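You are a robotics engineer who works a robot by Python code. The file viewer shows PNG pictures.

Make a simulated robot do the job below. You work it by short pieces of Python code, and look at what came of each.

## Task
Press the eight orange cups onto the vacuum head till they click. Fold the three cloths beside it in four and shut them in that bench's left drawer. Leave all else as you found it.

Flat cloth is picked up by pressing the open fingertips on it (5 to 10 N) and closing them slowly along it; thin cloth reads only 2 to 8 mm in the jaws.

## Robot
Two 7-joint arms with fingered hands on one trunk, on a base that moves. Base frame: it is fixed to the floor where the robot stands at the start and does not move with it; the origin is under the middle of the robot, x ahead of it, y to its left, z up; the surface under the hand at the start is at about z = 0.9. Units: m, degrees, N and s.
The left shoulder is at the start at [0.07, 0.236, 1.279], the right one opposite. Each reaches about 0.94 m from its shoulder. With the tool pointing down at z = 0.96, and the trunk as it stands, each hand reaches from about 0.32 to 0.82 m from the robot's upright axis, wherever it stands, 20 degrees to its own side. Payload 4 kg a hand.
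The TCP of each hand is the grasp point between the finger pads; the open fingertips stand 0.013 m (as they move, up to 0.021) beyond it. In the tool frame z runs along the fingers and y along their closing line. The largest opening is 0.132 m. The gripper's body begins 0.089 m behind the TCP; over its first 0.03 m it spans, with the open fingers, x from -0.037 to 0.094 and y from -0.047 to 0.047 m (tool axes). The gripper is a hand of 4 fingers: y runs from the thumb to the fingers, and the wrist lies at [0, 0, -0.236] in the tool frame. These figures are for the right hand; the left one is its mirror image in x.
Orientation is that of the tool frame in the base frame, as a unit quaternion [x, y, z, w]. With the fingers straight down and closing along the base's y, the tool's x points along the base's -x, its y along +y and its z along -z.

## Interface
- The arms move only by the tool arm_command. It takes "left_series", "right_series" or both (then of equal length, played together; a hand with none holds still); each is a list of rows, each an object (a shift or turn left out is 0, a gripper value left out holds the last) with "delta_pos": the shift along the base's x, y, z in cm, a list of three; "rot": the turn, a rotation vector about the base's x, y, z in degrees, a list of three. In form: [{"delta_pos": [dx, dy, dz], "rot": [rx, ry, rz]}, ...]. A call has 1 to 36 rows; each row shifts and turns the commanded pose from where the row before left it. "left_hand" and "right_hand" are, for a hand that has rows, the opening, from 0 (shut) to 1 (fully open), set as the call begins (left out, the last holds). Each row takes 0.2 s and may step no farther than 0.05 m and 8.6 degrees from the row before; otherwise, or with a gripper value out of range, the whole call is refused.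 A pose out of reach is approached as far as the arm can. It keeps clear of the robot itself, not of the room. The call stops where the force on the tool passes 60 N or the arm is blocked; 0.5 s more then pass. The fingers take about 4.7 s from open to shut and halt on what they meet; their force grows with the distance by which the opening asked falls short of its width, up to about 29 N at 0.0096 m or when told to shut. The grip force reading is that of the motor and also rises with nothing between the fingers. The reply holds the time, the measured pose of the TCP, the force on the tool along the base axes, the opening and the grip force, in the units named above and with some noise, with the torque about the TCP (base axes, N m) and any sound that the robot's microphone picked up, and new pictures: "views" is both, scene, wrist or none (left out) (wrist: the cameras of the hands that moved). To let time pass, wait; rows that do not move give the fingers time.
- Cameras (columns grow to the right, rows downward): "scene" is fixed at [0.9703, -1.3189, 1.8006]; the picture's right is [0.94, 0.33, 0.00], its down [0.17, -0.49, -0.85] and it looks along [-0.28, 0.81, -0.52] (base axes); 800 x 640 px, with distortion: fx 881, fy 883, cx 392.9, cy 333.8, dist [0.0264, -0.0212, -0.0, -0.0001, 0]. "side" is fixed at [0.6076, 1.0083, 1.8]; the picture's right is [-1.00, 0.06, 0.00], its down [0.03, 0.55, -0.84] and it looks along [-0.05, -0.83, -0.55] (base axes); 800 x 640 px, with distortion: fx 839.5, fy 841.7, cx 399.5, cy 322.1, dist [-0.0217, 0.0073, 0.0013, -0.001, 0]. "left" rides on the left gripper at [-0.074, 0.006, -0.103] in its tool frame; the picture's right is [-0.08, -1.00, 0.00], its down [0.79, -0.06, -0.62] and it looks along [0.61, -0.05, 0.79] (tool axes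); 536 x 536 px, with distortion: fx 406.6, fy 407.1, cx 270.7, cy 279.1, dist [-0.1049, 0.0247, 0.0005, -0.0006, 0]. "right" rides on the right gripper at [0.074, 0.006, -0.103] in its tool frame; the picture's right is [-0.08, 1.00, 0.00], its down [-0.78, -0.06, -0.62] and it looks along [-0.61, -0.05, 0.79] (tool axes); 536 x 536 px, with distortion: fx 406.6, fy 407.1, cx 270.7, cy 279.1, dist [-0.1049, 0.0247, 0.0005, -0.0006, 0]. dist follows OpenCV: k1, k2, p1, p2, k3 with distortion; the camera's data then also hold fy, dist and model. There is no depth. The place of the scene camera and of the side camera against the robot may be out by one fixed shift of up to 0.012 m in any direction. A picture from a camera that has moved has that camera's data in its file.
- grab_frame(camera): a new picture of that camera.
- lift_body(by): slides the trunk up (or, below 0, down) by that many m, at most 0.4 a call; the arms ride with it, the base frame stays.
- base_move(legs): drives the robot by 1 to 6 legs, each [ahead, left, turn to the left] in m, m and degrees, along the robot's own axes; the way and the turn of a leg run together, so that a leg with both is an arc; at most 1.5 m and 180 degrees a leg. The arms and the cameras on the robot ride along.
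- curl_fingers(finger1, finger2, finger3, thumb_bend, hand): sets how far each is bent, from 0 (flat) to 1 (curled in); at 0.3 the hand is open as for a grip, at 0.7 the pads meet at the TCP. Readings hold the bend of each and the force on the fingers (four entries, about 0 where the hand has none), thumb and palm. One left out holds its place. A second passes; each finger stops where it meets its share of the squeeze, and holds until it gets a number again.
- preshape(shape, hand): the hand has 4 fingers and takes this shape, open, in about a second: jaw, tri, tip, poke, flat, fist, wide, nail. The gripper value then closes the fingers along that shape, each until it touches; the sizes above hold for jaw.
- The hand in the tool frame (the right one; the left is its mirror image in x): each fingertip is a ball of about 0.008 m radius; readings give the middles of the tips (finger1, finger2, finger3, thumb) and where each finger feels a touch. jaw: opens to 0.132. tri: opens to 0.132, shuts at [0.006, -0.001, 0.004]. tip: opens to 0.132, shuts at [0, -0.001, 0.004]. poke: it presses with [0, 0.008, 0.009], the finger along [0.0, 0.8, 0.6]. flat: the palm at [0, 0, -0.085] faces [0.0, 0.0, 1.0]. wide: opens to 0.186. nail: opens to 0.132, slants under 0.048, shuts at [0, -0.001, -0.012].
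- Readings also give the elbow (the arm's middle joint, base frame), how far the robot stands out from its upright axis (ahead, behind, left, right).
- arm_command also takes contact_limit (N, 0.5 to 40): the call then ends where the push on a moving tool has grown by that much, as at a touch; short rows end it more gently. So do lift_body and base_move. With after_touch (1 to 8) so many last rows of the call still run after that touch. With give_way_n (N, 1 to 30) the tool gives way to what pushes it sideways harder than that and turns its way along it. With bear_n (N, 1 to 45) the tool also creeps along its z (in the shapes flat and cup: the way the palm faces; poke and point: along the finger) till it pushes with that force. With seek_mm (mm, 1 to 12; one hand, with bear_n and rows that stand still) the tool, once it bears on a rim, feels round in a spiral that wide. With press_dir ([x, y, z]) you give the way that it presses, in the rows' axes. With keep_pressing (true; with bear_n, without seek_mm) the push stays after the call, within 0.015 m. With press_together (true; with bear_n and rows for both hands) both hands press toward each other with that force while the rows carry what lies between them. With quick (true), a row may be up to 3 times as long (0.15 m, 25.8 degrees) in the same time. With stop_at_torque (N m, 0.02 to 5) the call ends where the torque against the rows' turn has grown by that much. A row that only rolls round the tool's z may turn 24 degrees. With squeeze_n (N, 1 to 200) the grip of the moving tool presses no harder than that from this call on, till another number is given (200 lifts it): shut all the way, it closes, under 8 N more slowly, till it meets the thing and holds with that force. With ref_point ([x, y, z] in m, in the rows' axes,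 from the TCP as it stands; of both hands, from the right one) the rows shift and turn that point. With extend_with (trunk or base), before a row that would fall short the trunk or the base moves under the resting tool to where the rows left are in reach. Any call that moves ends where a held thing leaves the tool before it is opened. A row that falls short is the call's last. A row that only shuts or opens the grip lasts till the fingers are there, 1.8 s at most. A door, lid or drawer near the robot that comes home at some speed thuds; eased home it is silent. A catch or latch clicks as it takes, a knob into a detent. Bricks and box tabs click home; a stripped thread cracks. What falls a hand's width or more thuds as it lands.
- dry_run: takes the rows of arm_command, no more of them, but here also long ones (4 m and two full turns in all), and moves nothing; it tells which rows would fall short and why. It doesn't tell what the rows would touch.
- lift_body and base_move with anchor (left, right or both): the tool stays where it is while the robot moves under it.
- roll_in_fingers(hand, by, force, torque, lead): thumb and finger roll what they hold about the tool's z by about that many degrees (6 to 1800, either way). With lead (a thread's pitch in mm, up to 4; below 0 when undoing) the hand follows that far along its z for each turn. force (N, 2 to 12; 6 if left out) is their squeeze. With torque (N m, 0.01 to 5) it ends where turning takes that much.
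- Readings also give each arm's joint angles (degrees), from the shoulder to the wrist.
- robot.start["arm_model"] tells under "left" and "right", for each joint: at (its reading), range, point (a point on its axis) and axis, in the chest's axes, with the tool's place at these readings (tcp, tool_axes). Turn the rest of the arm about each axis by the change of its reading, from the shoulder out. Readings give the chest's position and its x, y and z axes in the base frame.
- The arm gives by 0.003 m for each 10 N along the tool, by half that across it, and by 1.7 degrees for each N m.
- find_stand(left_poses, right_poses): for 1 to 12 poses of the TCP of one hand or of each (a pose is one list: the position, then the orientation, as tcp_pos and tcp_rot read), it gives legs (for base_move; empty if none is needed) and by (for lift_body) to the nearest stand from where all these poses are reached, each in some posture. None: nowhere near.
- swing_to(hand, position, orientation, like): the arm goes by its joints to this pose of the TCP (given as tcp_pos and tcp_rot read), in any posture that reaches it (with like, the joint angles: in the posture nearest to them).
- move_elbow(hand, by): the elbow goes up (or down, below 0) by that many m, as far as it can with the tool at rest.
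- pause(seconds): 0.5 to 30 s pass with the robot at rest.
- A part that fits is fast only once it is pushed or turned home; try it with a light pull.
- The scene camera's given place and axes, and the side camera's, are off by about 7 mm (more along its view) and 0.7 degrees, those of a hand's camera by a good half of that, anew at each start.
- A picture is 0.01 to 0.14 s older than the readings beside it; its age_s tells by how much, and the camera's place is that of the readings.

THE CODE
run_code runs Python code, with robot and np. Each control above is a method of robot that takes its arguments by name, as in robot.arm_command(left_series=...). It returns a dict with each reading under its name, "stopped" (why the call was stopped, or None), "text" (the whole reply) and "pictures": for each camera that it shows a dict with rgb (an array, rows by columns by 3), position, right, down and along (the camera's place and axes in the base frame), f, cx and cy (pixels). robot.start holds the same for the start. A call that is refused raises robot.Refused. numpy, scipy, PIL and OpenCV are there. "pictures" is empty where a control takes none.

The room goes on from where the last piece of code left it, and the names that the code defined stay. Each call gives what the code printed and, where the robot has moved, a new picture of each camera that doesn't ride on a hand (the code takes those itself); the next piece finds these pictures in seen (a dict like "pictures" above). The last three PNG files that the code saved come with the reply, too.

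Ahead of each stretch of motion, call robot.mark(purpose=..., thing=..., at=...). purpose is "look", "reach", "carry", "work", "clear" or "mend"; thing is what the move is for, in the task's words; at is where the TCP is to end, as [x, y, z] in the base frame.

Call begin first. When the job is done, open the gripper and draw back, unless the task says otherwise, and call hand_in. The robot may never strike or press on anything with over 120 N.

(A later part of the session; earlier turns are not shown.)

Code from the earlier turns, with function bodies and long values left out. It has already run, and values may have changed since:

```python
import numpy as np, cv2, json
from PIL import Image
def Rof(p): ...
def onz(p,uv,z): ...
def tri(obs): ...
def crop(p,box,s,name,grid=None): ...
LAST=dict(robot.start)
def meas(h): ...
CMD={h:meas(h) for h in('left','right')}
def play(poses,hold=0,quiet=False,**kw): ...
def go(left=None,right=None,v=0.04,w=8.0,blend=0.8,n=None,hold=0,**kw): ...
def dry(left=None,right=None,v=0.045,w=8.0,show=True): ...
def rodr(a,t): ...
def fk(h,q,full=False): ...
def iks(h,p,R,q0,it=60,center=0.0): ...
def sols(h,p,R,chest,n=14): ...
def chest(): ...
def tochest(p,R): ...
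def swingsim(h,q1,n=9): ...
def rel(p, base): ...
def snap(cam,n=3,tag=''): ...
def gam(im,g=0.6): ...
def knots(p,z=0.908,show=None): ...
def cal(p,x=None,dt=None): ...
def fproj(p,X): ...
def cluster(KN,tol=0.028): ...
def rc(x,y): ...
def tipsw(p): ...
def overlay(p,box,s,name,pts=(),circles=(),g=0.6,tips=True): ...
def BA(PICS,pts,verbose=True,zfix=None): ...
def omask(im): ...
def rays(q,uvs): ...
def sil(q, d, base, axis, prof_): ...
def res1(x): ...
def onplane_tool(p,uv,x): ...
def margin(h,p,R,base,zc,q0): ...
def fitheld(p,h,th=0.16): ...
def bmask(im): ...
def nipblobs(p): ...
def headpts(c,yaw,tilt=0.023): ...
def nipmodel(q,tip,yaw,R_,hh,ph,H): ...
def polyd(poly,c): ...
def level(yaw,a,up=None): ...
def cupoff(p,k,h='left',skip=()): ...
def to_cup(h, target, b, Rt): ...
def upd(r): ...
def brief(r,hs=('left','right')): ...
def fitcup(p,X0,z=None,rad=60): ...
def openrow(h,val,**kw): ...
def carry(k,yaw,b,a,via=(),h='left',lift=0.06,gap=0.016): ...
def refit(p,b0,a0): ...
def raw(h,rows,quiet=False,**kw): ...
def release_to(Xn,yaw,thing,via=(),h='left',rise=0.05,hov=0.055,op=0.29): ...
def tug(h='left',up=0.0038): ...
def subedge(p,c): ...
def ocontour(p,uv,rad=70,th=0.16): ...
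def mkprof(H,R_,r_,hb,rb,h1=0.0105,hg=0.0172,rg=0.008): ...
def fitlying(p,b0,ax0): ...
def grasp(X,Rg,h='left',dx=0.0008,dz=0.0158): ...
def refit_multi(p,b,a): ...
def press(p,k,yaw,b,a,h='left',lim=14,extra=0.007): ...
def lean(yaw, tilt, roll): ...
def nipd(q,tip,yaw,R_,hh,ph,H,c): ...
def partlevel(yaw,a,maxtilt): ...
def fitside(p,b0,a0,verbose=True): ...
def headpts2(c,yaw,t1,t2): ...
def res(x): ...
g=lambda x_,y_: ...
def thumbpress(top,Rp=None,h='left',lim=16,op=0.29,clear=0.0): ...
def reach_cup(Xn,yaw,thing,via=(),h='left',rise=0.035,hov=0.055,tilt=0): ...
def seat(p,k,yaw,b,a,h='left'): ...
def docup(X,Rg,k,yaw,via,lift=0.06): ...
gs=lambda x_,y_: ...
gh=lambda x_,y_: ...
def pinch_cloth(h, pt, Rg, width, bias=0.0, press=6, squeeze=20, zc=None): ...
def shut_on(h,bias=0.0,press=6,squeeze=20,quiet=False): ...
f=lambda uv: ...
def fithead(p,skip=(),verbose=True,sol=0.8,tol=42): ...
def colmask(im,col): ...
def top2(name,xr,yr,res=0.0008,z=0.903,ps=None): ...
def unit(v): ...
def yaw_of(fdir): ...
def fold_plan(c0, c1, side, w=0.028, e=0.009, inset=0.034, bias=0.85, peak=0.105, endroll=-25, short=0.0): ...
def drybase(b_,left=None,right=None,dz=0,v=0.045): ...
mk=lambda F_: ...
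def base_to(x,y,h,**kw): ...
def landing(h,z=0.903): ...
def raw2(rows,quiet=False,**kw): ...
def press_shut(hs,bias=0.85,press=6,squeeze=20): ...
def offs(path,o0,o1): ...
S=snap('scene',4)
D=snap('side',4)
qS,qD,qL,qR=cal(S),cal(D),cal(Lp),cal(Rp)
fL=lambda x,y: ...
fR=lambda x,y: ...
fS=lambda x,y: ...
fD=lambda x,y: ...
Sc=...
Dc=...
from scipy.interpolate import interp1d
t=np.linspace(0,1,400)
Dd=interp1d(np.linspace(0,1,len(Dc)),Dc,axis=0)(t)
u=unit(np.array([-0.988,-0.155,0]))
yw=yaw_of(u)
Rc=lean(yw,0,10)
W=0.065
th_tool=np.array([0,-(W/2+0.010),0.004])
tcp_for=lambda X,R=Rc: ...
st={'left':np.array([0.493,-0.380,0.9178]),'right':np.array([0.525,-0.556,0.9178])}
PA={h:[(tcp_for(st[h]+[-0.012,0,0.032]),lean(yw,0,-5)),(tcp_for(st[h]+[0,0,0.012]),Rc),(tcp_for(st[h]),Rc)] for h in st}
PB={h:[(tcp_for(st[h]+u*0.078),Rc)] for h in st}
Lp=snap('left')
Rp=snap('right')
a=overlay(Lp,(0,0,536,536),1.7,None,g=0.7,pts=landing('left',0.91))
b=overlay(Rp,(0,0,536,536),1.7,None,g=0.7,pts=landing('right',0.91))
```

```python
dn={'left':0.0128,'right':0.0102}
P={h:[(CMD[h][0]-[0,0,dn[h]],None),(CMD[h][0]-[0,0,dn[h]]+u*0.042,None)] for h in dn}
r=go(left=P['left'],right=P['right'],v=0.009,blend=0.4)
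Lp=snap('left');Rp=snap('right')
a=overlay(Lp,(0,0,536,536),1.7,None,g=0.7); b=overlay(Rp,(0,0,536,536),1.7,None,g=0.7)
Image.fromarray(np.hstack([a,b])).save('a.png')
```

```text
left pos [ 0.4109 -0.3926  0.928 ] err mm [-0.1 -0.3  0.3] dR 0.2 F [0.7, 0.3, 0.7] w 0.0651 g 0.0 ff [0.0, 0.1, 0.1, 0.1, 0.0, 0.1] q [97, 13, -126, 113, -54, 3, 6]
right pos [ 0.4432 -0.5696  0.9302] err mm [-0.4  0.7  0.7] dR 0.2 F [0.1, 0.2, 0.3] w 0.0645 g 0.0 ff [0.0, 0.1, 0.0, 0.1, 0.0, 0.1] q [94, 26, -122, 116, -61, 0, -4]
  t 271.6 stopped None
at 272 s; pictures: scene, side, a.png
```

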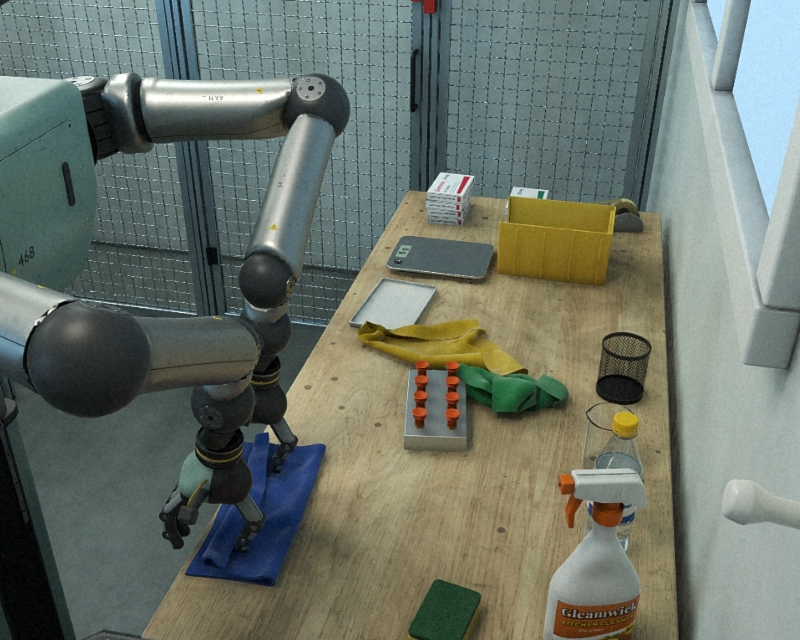

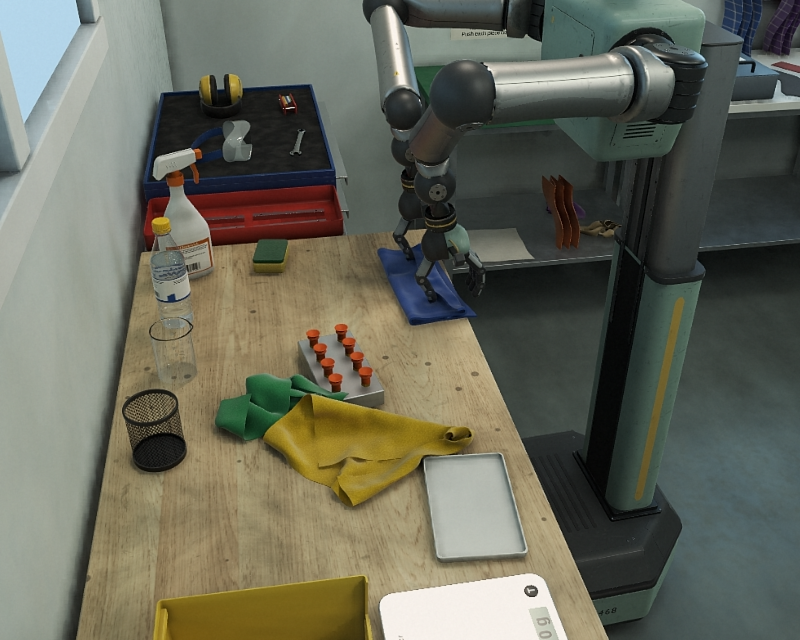

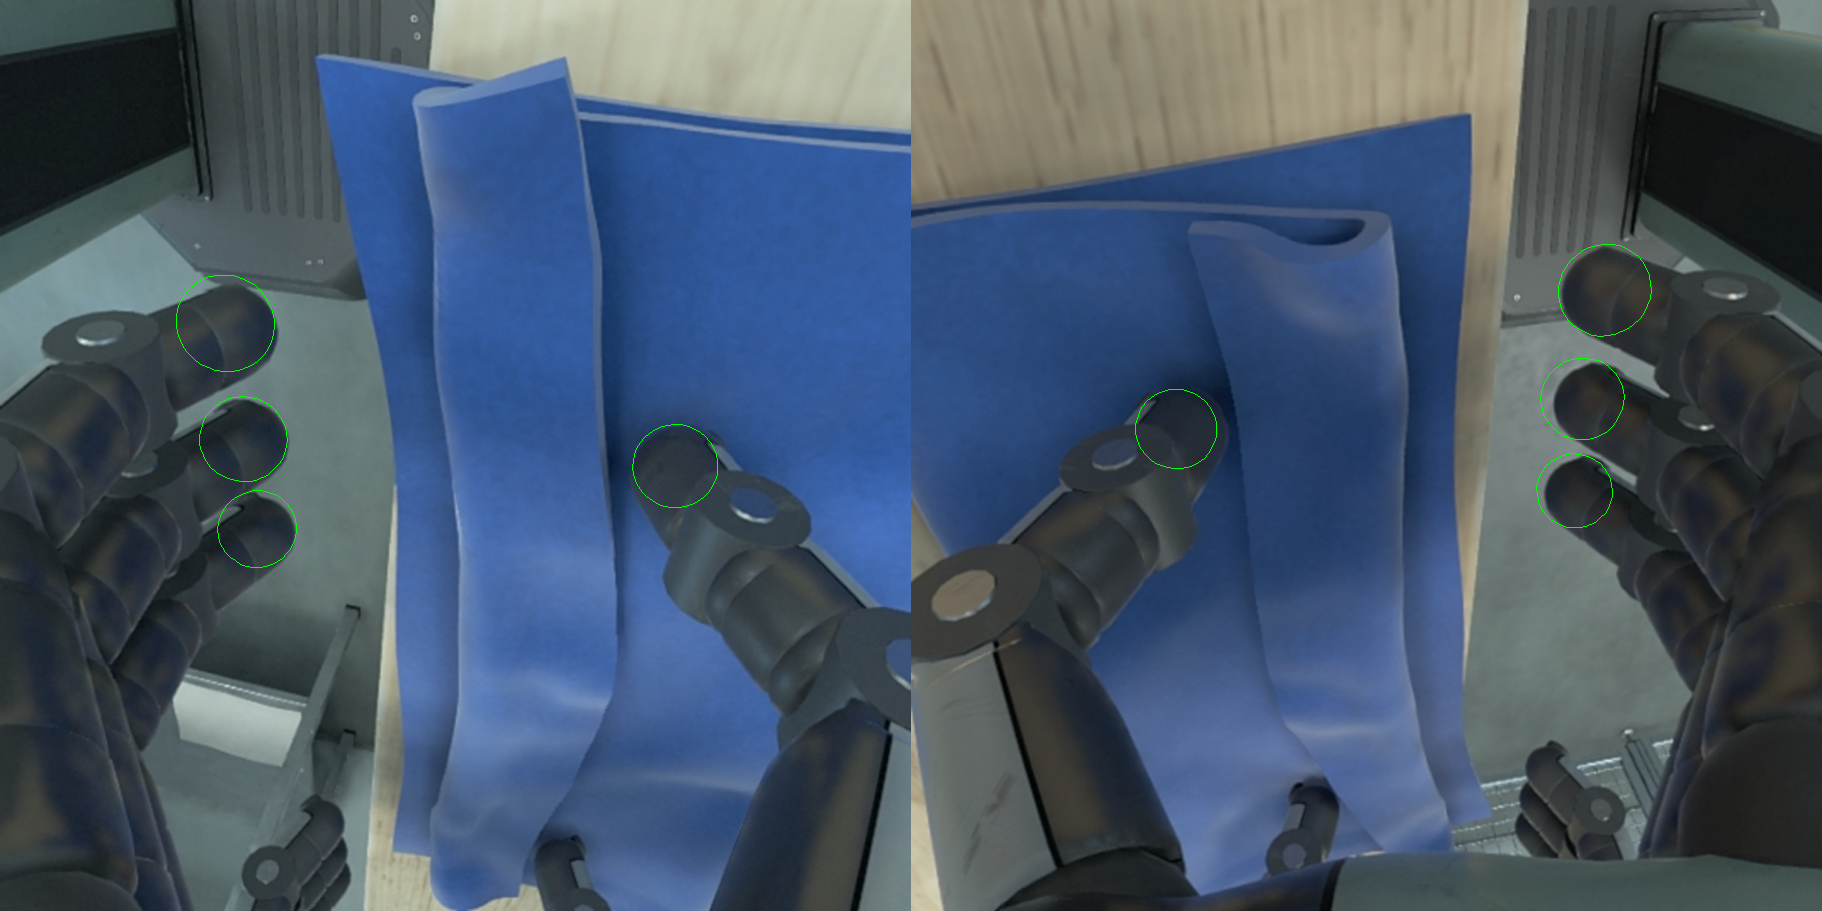

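```python
robot.mark(purpose='mend',thing='blue cloth back onto the bench, then its hem',at=list((CMD['left'][0]-u*0.075).round(3)))
P={h:[(CMD[h][0]-[0,0,0.001]-u*0.01,None),(CMD[h][0]-[0,0,0.001]-u*0.075,None)] for h in dn}
r=go(left=P['left'],right=P['right'],v=0.014,blend=0.4)
pl=CMD['left'][0]; pr=CMD['right'][0]
r=go(left=[(pl+[0,0,0.0065],None),(pl+[0,0,0.0065]+u*0.04,None)],right=[(pr-[0,0,0.0015],None)],v=0.009,blend=0.3)
Lp=snap('left');Rp=snap('right')
a=overlay(Lp,(0,0,536,536),1.7,None,g=0.7); b=overlay(Rp,(0,0,536,536),1.7,None,g=0.7)
Image.fromarray(np.hstack([a,b])).save('a.png')
```

```text
left pos [ 0.4854 -0.381   0.9272] err mm [-0.5 -0.3  0.1] dR 0.2 F [-0.1, 0.0, 1.2] w 0.0654 g 0.2 ff [0.1, 0.0, 0.1, 0.1, 0.0, 0.0] q [98, 11, -128, 99, -54, 12, -4]
right pos [ 0.5174 -0.5579  0.9292] err mm [-0.5  0.6  0.7] dR 0.3 F [-0.4, -0.5, 0.2] w 0.0642 g 0.1 ff [0.1, 0.0, 0.0, 0.0, 0.1, 0.1] q [94, 23, -122, 102, -62, 7, -14]
  t 273.8 stopped None 
left pos [ 0.4463 -0.3873  0.934 ] err mm [-0.9 -0.2 -0.2] dR 0.1 F [0.6, 0.0, -0.2] w 0.0642 g 0.1 ff [0.0, 0.0, 0.0, 0.1, 0.1, 0.0] q [98, 13, -126, 108, -54, 8, 2]
right pos [ 0.5177 -0.5576  0.928 ] err mm [-0.8  0.3  0.4] dR 0.3 F [-0.1, -0.7, 0.9] w 0.0648 g 0.1 ff [0.1, 0.1, 0.0, 0.0, 0.0, 0.0] q [94, 23, -122, 102, -62, 7, -14]
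  t 275.8 stopped None
at 277 s; pictures: scene, side, a.png
```

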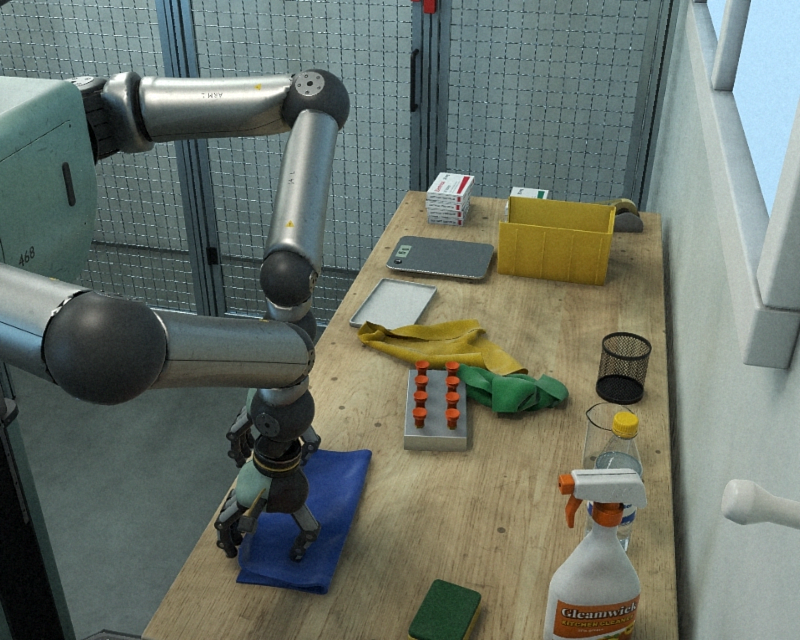

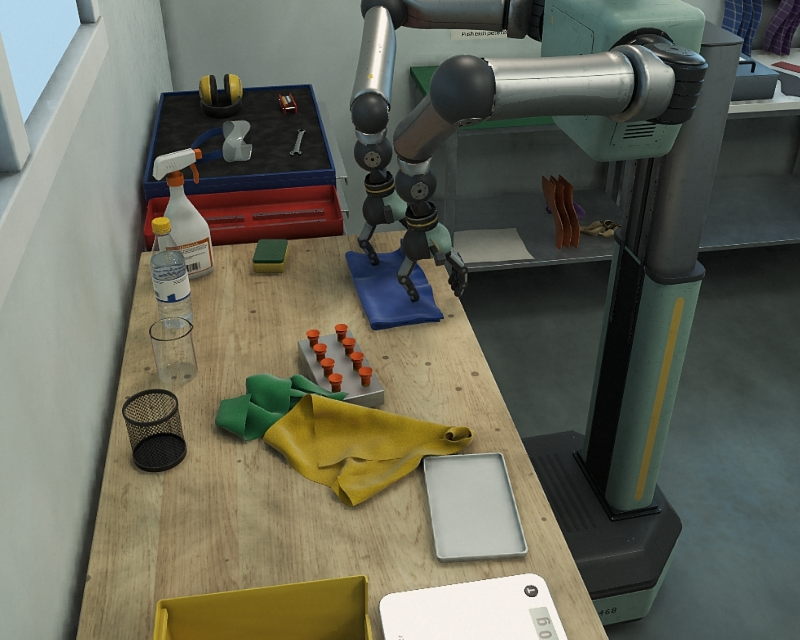

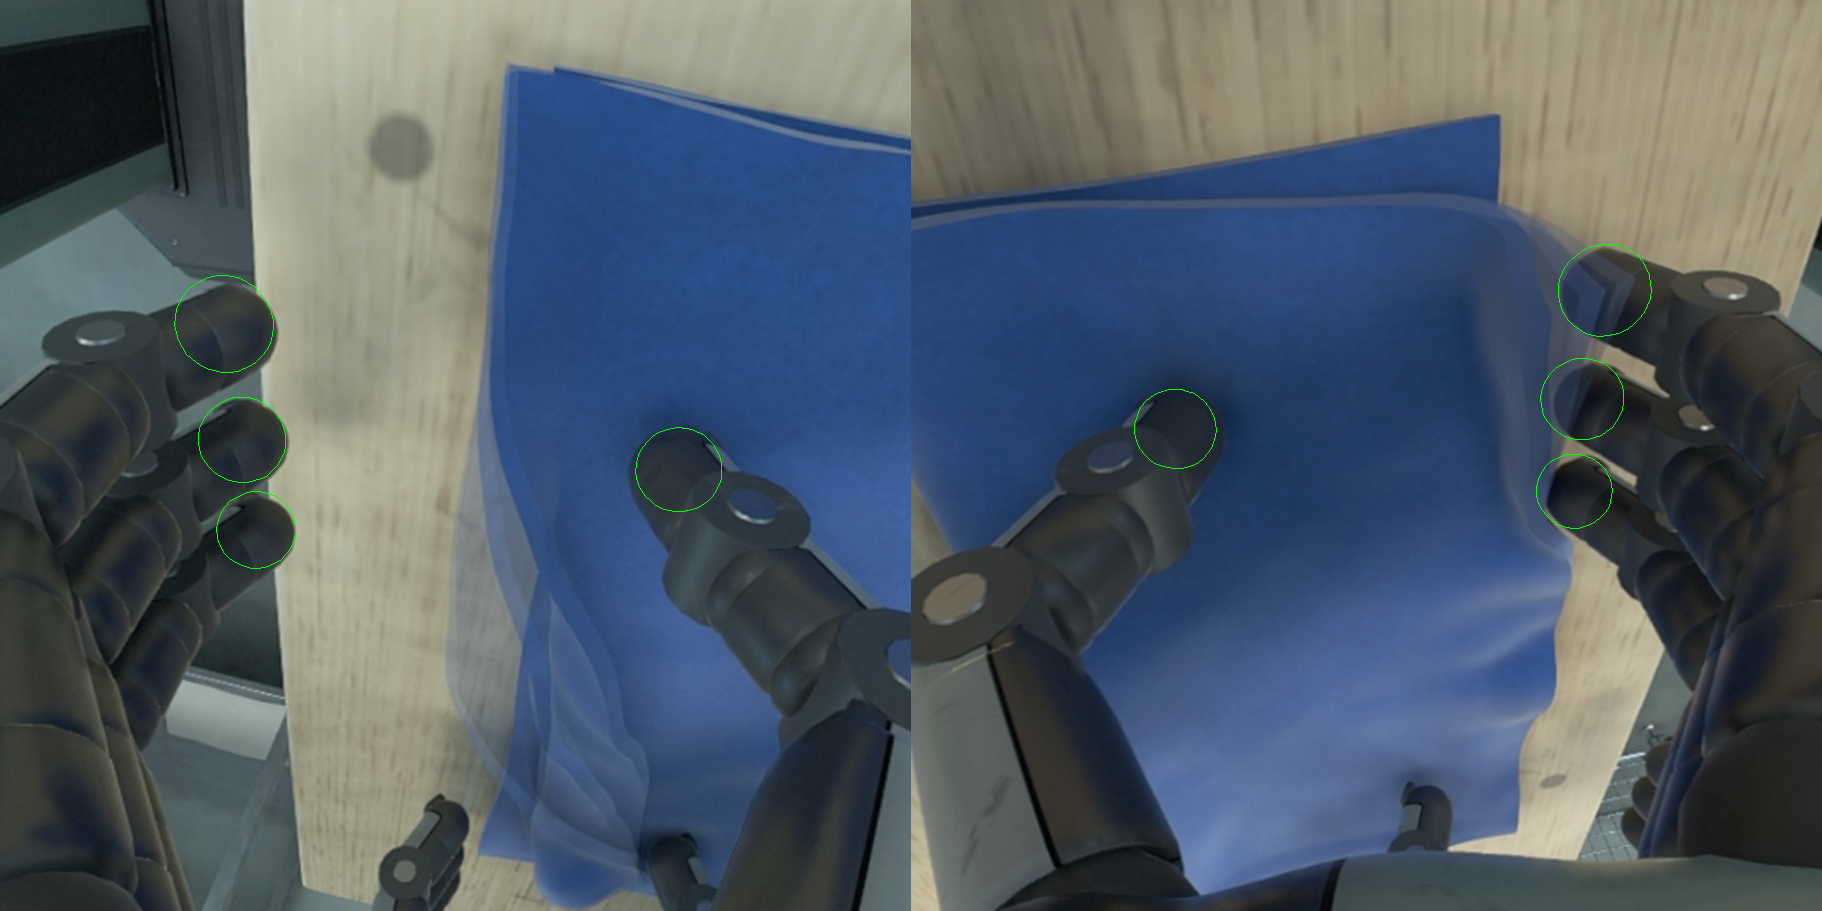

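```python
S=snap('scene',4);D=snap('side',4);Lp=snap('left');Rp=snap('right')
a=overlay(Lp,(0,0,536,536),1.7,None,g=0.7); b=overlay(Rp,(0,0,536,536),1.7,None,g=0.7)
Image.fromarray(np.hstack([a,b])).save('a.png')
top2('b.png',(0.38,0.68),(-0.68,-0.25),res=0.0005,z=0.907)
top2('c.png',(0.38,0.68),(-0.68,-0.25),res=0.0005,z=0.907,ps=[Lp,Rp])
```

```text
at 277 s; pictures: a.png, b.png, c.png
```

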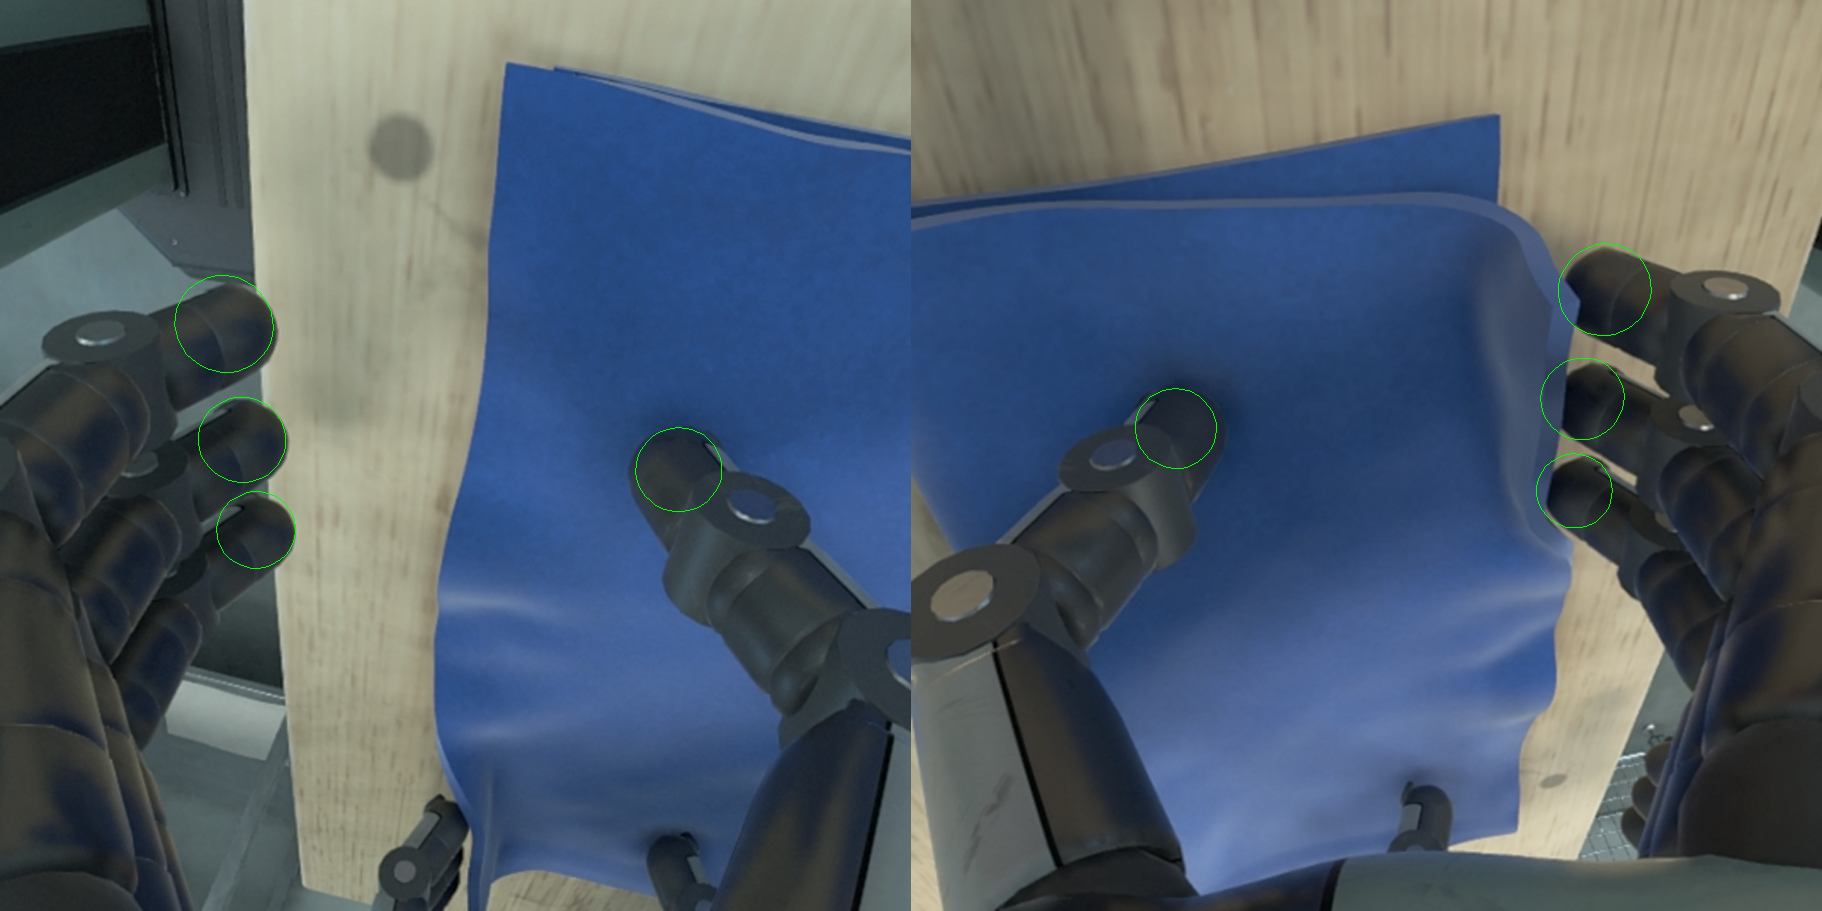

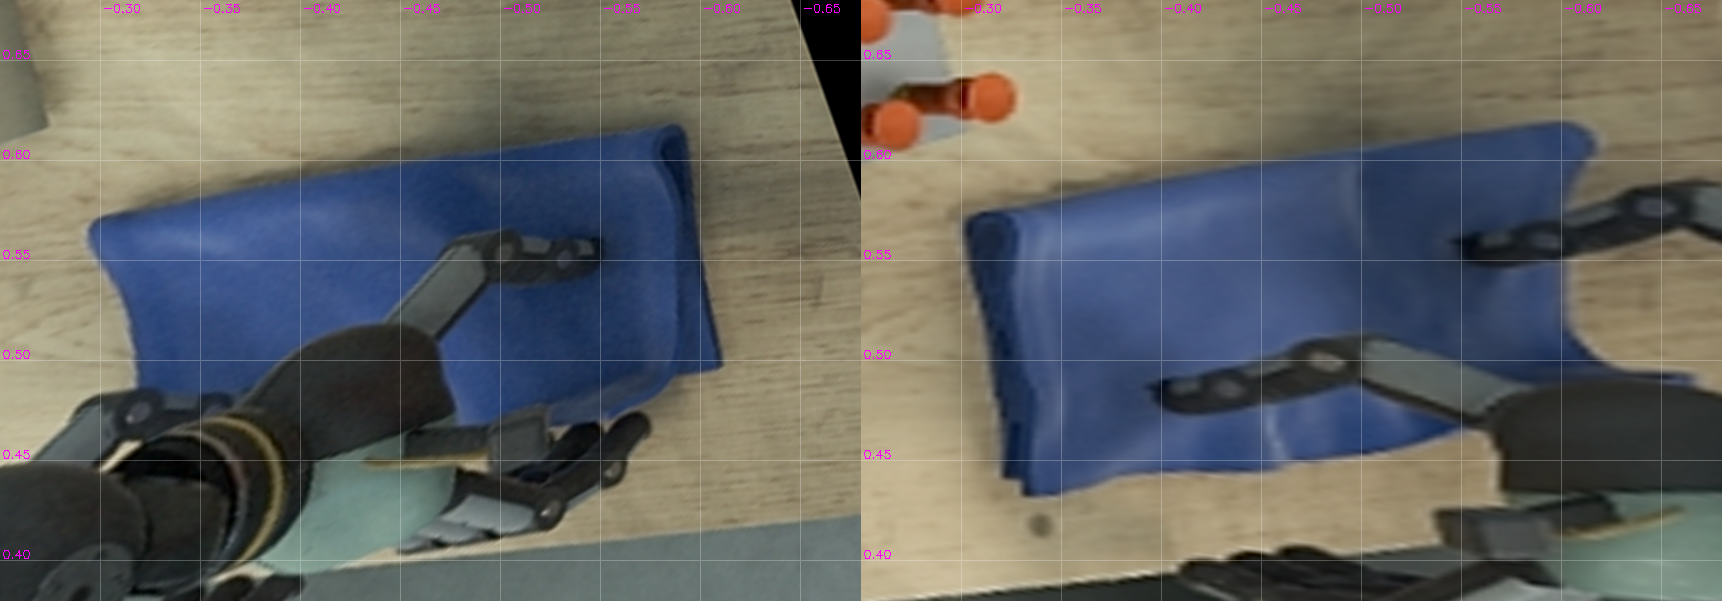

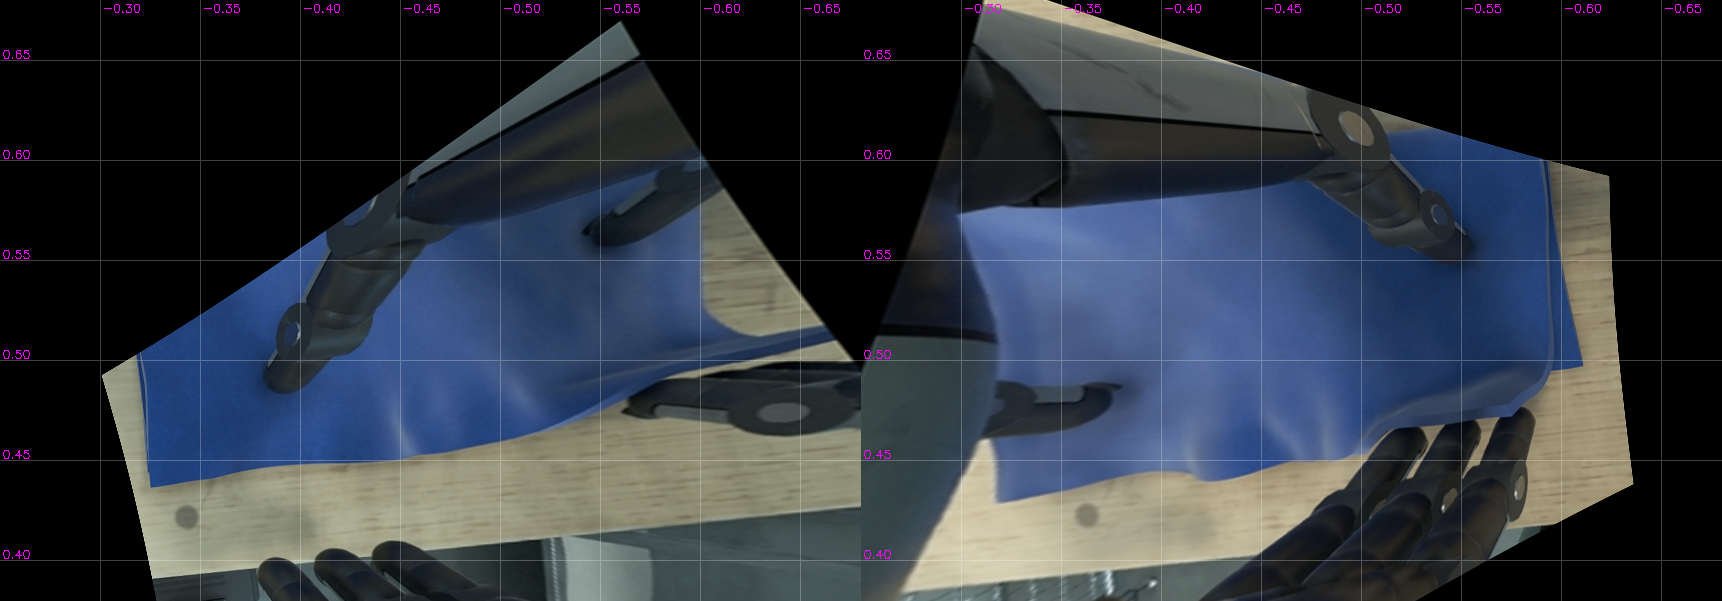

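```python
M0=np.array([0.505,-0.315,0]); d2=unit(np.array([0.15,-0.989,0])); M1=M0+0.288*d2; y2=yaw_of(d2)
w2=0.030; e2=0.005
t0=M0+d2*(e2+0.010+w2/2); g0=t0+d2*0.85*w2/2; g1=M1-d2*0.055
def arc(g0,g1,z0,z1,peak,yaw,r0=0,r1=0):
    out=[]
    for s_,hh in[(0.05,0.30),(0.18,0.68),(0.36,0.95),(0.55,1.0),(0.73,0.80),(0.89,0.42),(1.0,0.0)]:
        zb=z0+(z1-z0)*s_
        out.append((np.r_[(g0+(g1-g0)*s_)[:2],zb+(peak-zb)*hh],lean(yaw,0,r0+(r1-r0)*s_)))
    return out
F2=arc(g0,g1,0.921,0.934,1.01,y2,0,8)
pl=CMD['left'][0]; pr=CMD['right'][0]
AL=[(pl+[0,0,0.025],lean(yw+10,0,8)),(t0+[-0.01,-0.01,0.975],lean(y2-15,0,0)),(t0+[0,0,0.945],lean(y2,0,0))]
AR=[(pr+[0,0,0.012]+u*0.012,None),(pr+[0,0,0.03]+u*0.05,None),(np.array([0.47,-0.68,1.02]),lean(80,0,0)),(np.array([0.46,-0.79,1.06]),lean(60,0,0))]
r=dry(left=AL+[(t0+[0,0,0.921],None)]+F2+[(F2[-1][0]+d2*0.06,None)],right=AR+[(AR[-1][0],None)],v=0.04)
print(t0,g0,g1,y2)
q=LAST['left_joint angles']
for p,R in AL+F2+[(F2[-1][0]+d2*0.06,F2[-1][1])]:
    m,q=margin('left',p,R,LAST['robot x, y, heading'],LAST['chest position'][2],q); print(p.round(3),round(m),np.round(q))
```

```text
DRY: every row is in reach
left fingertips at the last pose, as now bent (base frame): [[0.532, -0.648, 0.935], [0.555, -0.645, 0.935], [0.578, -0.641, 0.935], [0.543, -0.564, 0.925]]
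right fingertips at the last pose, as now bent (base frame): [[0.415, -0.791, 1.054], [0.426, -0.771, 1.055], [0.437, -0.751, 1.055], [0.497, -0.811, 1.056]]
[ 0.5094986  -0.34466079  0.        ] [ 0.51141051 -0.35726663  0.        ] [ 0.53993915 -0.54536548  0.        ] 188.6242287363378
[ 0.445 -0.387  0.959] 24 [  97.   17. -120.  110.  -60.    5.   11.]
[ 0.499 -0.355  0.975] 22 [ 100.   19. -120.  108.  -62.    1.   72.]
[ 0.509 -0.345  0.945] 22 [  95.   20. -120.  104.  -62.   -2.   82.]
[ 0.513 -0.367  0.948] 22 [  95.   17. -119.  103.  -62.   -1.   84.]
[ 0.517 -0.391  0.982] 23 [ 100.   15. -119.  104.  -61.    3.   88.]
[ 0.522 -0.425  1.006] 24 [ 103.   11. -117.  103.  -60.    7.   91.]
[ 0.527 -0.461  1.01 ] 24 [ 102.    7. -116.  100.  -60.    8.   93.]
[ 0.532 -0.495  0.994] 25 [  98.    3. -115.   95.  -59.    6.   92.]
[ 0.537 -0.525  0.965] 22 [  93.   -1. -113.   88.  -60.    4.   90.]
[ 0.54  -0.545  0.934] 20 [  87.   -3. -112.   82.  -60.    0.   86.]
[ 0.549 -0.605  0.934] 10 [  84.  -13. -110.   70.  -63.    2.   84.]
at 277 s; pictures: scene, side
```

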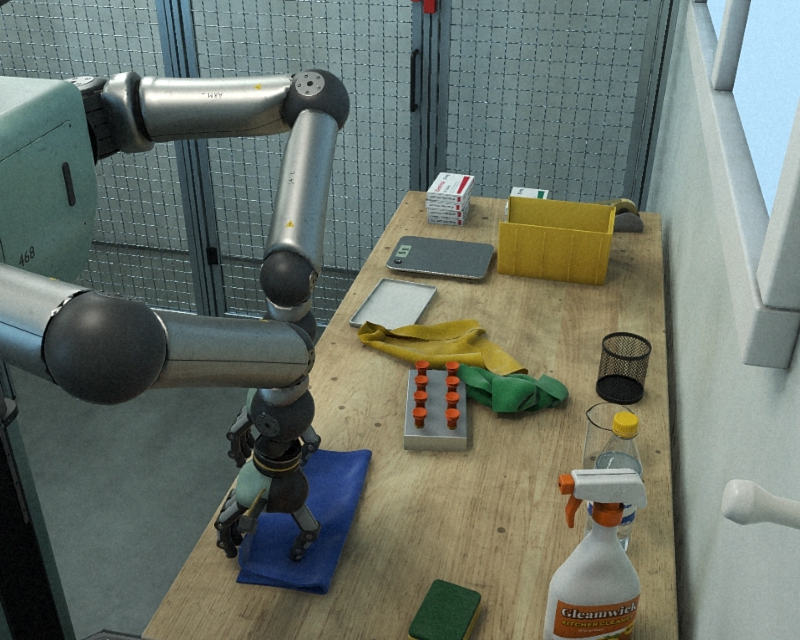

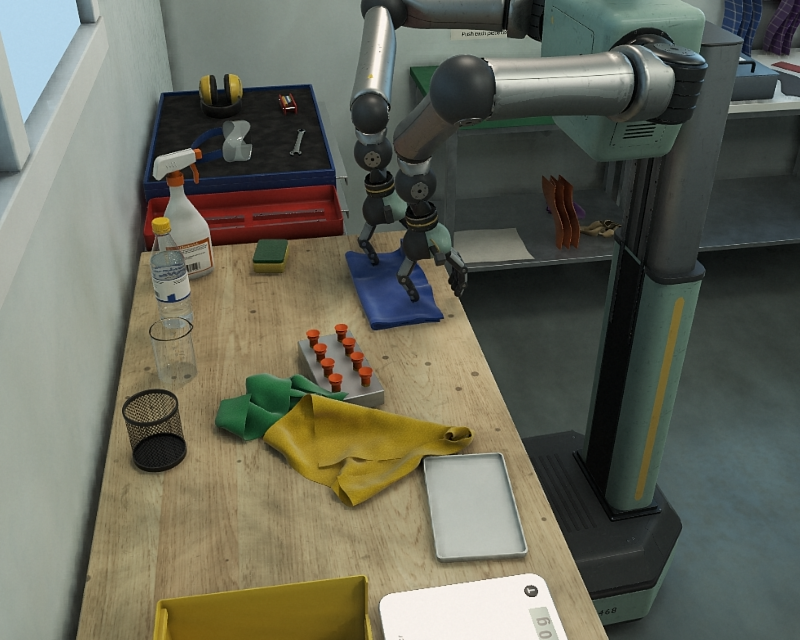

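```python
robot.mark(purpose='reach',thing='left end of the half-folded blue cloth',at=list((t0+[0,0,0.945]).round(3)))
r=go(left=AL,right=AR,v=0.03,w=7,left_hand=w2/0.132)
S=snap('scene',4);D=snap('side',4);Lp=snap('left')
overlay(Lp,(0,0,536,536),1.7,'a.png',g=0.7,pts=landing('left',0.909))
top2('b.png',(0.38,0.68),(-0.68,-0.25),res=0.0005,z=0.907)
top2('c.png',(0.38,0.68),(-0.68,-0.25),res=0.0005,z=0.907,ps=[Lp])
```

```text
left pos [ 0.5097 -0.3456  0.9449] err mm [-0.2  0.9  0.1] dR 0.5 F [0.5, 0.2, 0.0] w 0.0297 g 0.1 ff [0.0, 0.0, 0.0, 0.0, 0.0, 0.0] q [95, 21, -119, 105, -63, -2, 82]
right pos [ 0.4602 -0.7906  1.0596] err mm [-0.2  0.6  0.4] dR 0.1 F [0.3, 1.5, -0.2] w 0.0648 g 0.1 ff [0.0, 0.1, 0.0, 0.0, 0.0, 0.0] q [121, 75, -126, 138, -81, 1, 9]
  t 281.2 stopped None
at 281 s; pictures: scene, side, a.png, b.png, c.png
```

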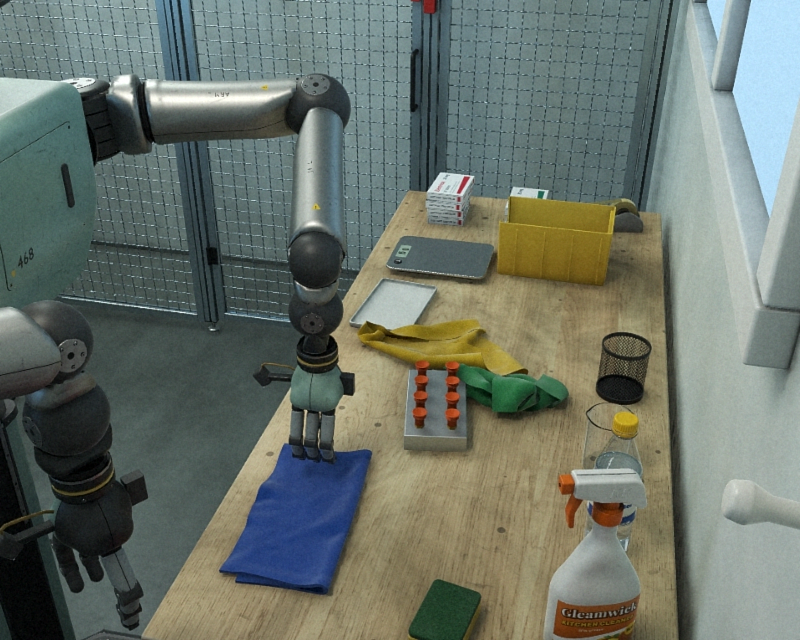

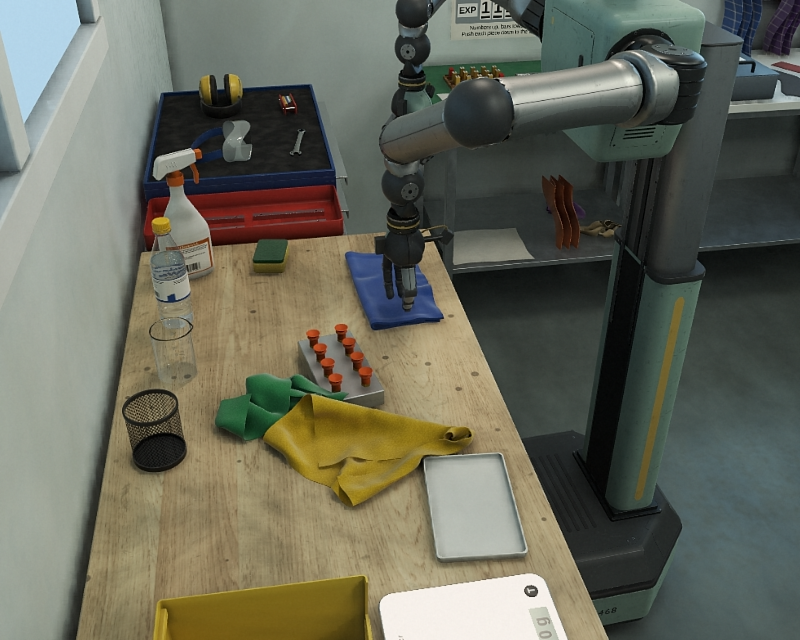

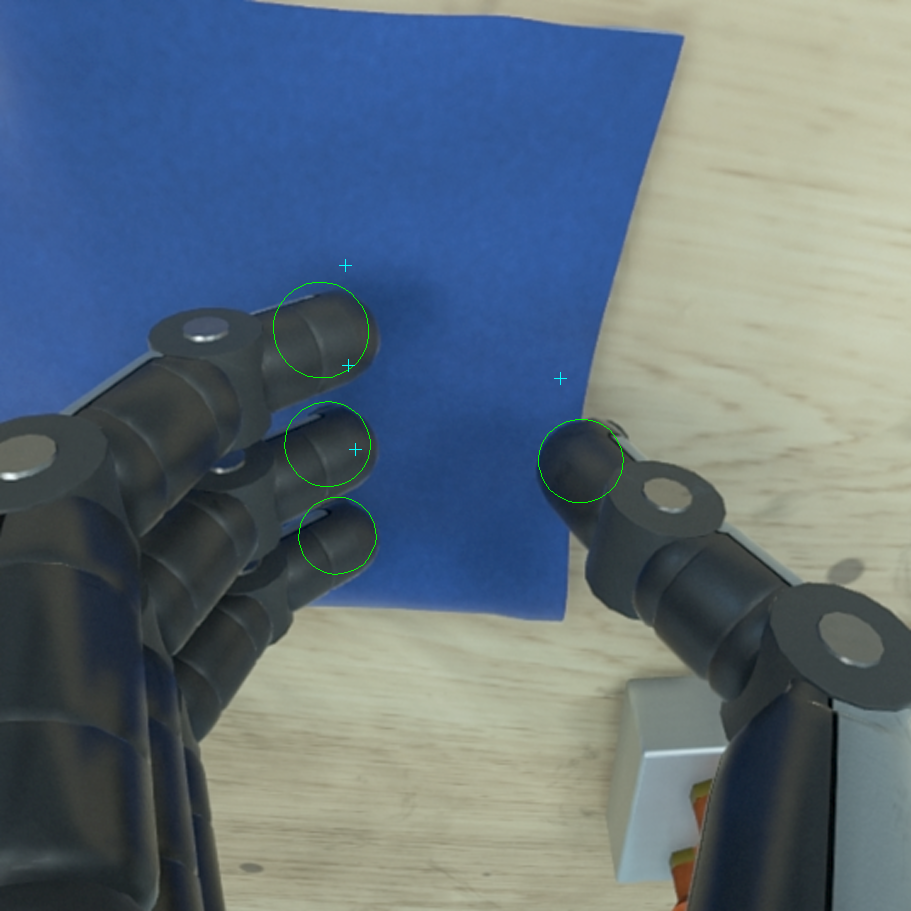

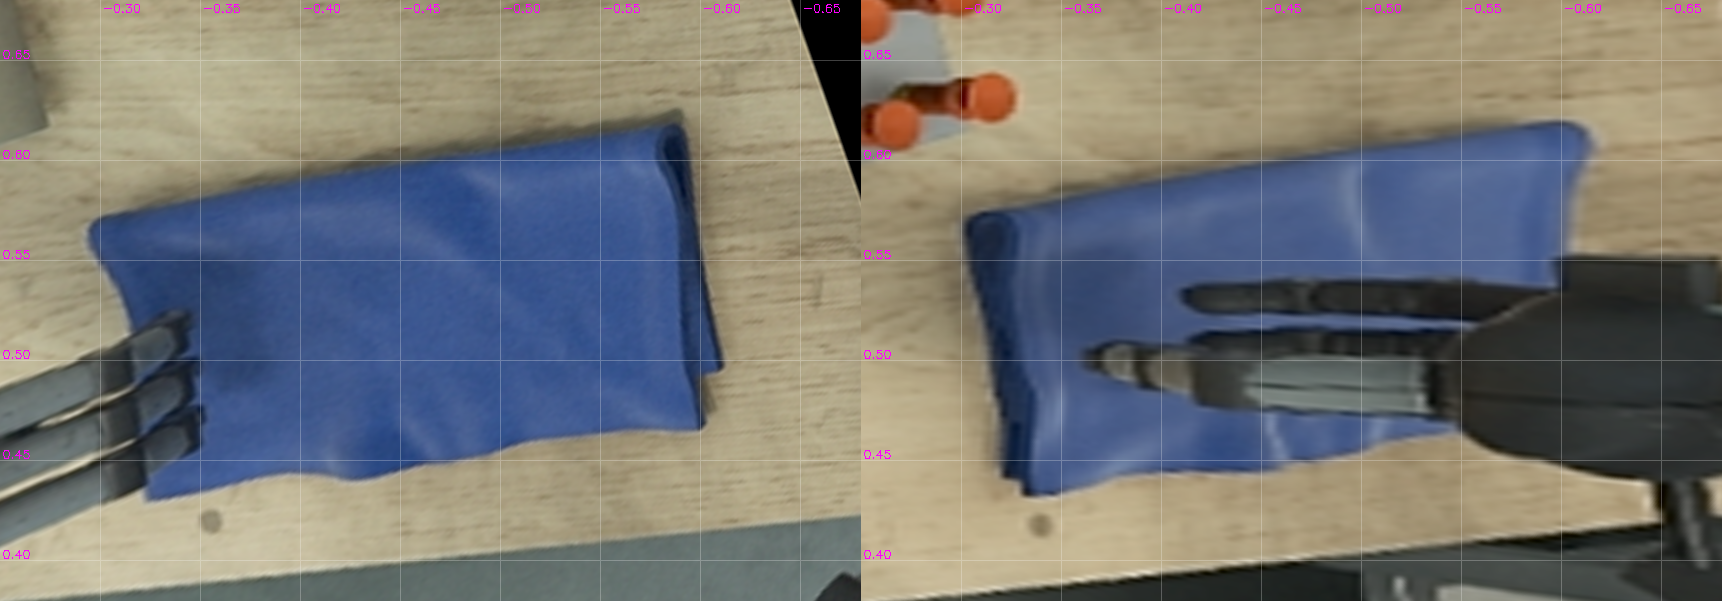

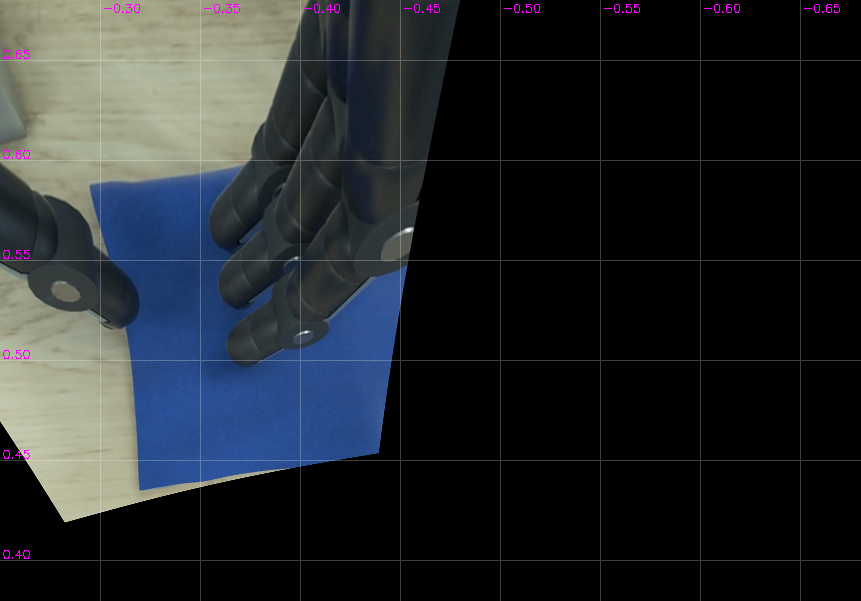

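```python
robot.mark(purpose='work',thing='fold the blue cloth a second time',at=list(F2[-1][0].round(3)))
r=go(left=[(np.r_[CMD['left'][0][:2],0.9215],None)],v=0.012)
r=press_shut(['left'],0.85,6,20)
Lp0=snap('left')
g0=CMD['left'][0].copy(); F2=arc(g0,g1,g0[2]+0.002,0.934,1.01,y2,0,8)
r=go(left=F2[:3],v=0.022)
S=snap('scene',3);D=snap('side',3);Lp=snap('left')
a=overlay(Lp0,(0,0,536,536),1.7,None,g=0.7); b=overlay(Lp,(0,0,536,536),1.7,None,g=0.7)
Image.fromarray(np.hstack([a,b])).save('a.png')
Image.fromarray(np.hstack([crop(gam(S['rgb'],0.7),(210,380,400,600),4,'b.png'),crop(gam(D['rgb'],0.7),(310,160,500,380),4,'b.png')])).save('b.png')
```

```text
left pos [ 0.51   -0.3446  0.9214] err mm [-0.5 -0.1  0.1] dR 0.5 F [0.1, 0.1, 1.3] w 0.0297 g 0.0 ff [0.0, 0.0, 0.1, 0.1, 0.1, 0.1] q [92, 20, -120, 102, -62, -4, 81]
  t 282.0 stopped None 
left pos [ 0.5101 -0.3453  0.9198] err mm [0. 0. 0.] dR 0.0 F [0.2, 0.6, 5.9] w 0.0297 g 0.0 ff [0.0, 0.1, 0.1, 0.0, 0.0, 0.0] q [92, 20, -120, 102, -61, -4, 80]
  t 283.2 stopped None 
left pos [ 0.5121 -0.3585  0.9196] err mm [0. 0. 0.] dR 0.0 F [0.0, 0.8, 4.2] w 0.0 g 19.9 ff [0.0, 0.0, 0.0, 0.0, 0.0, 0.1] q [91, 18, -119, 101, -62, -4, 82]
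  t 285.5 stopped None 
left pos [ 0.5224 -0.4248  1.0046] err mm [-0.3 -1.   1.2] dR 0.3 F [0.0, 0.0, -0.4] w 0.0 g 20.4 ff [0.0, 0.0, 0.0, 0.0, 0.0, 0.0] q [98, 14, -111, 103, -67, 3, 89]
  t 287.4 stopped None
at 287 s; pictures: scene, side, a.png, b.png
```

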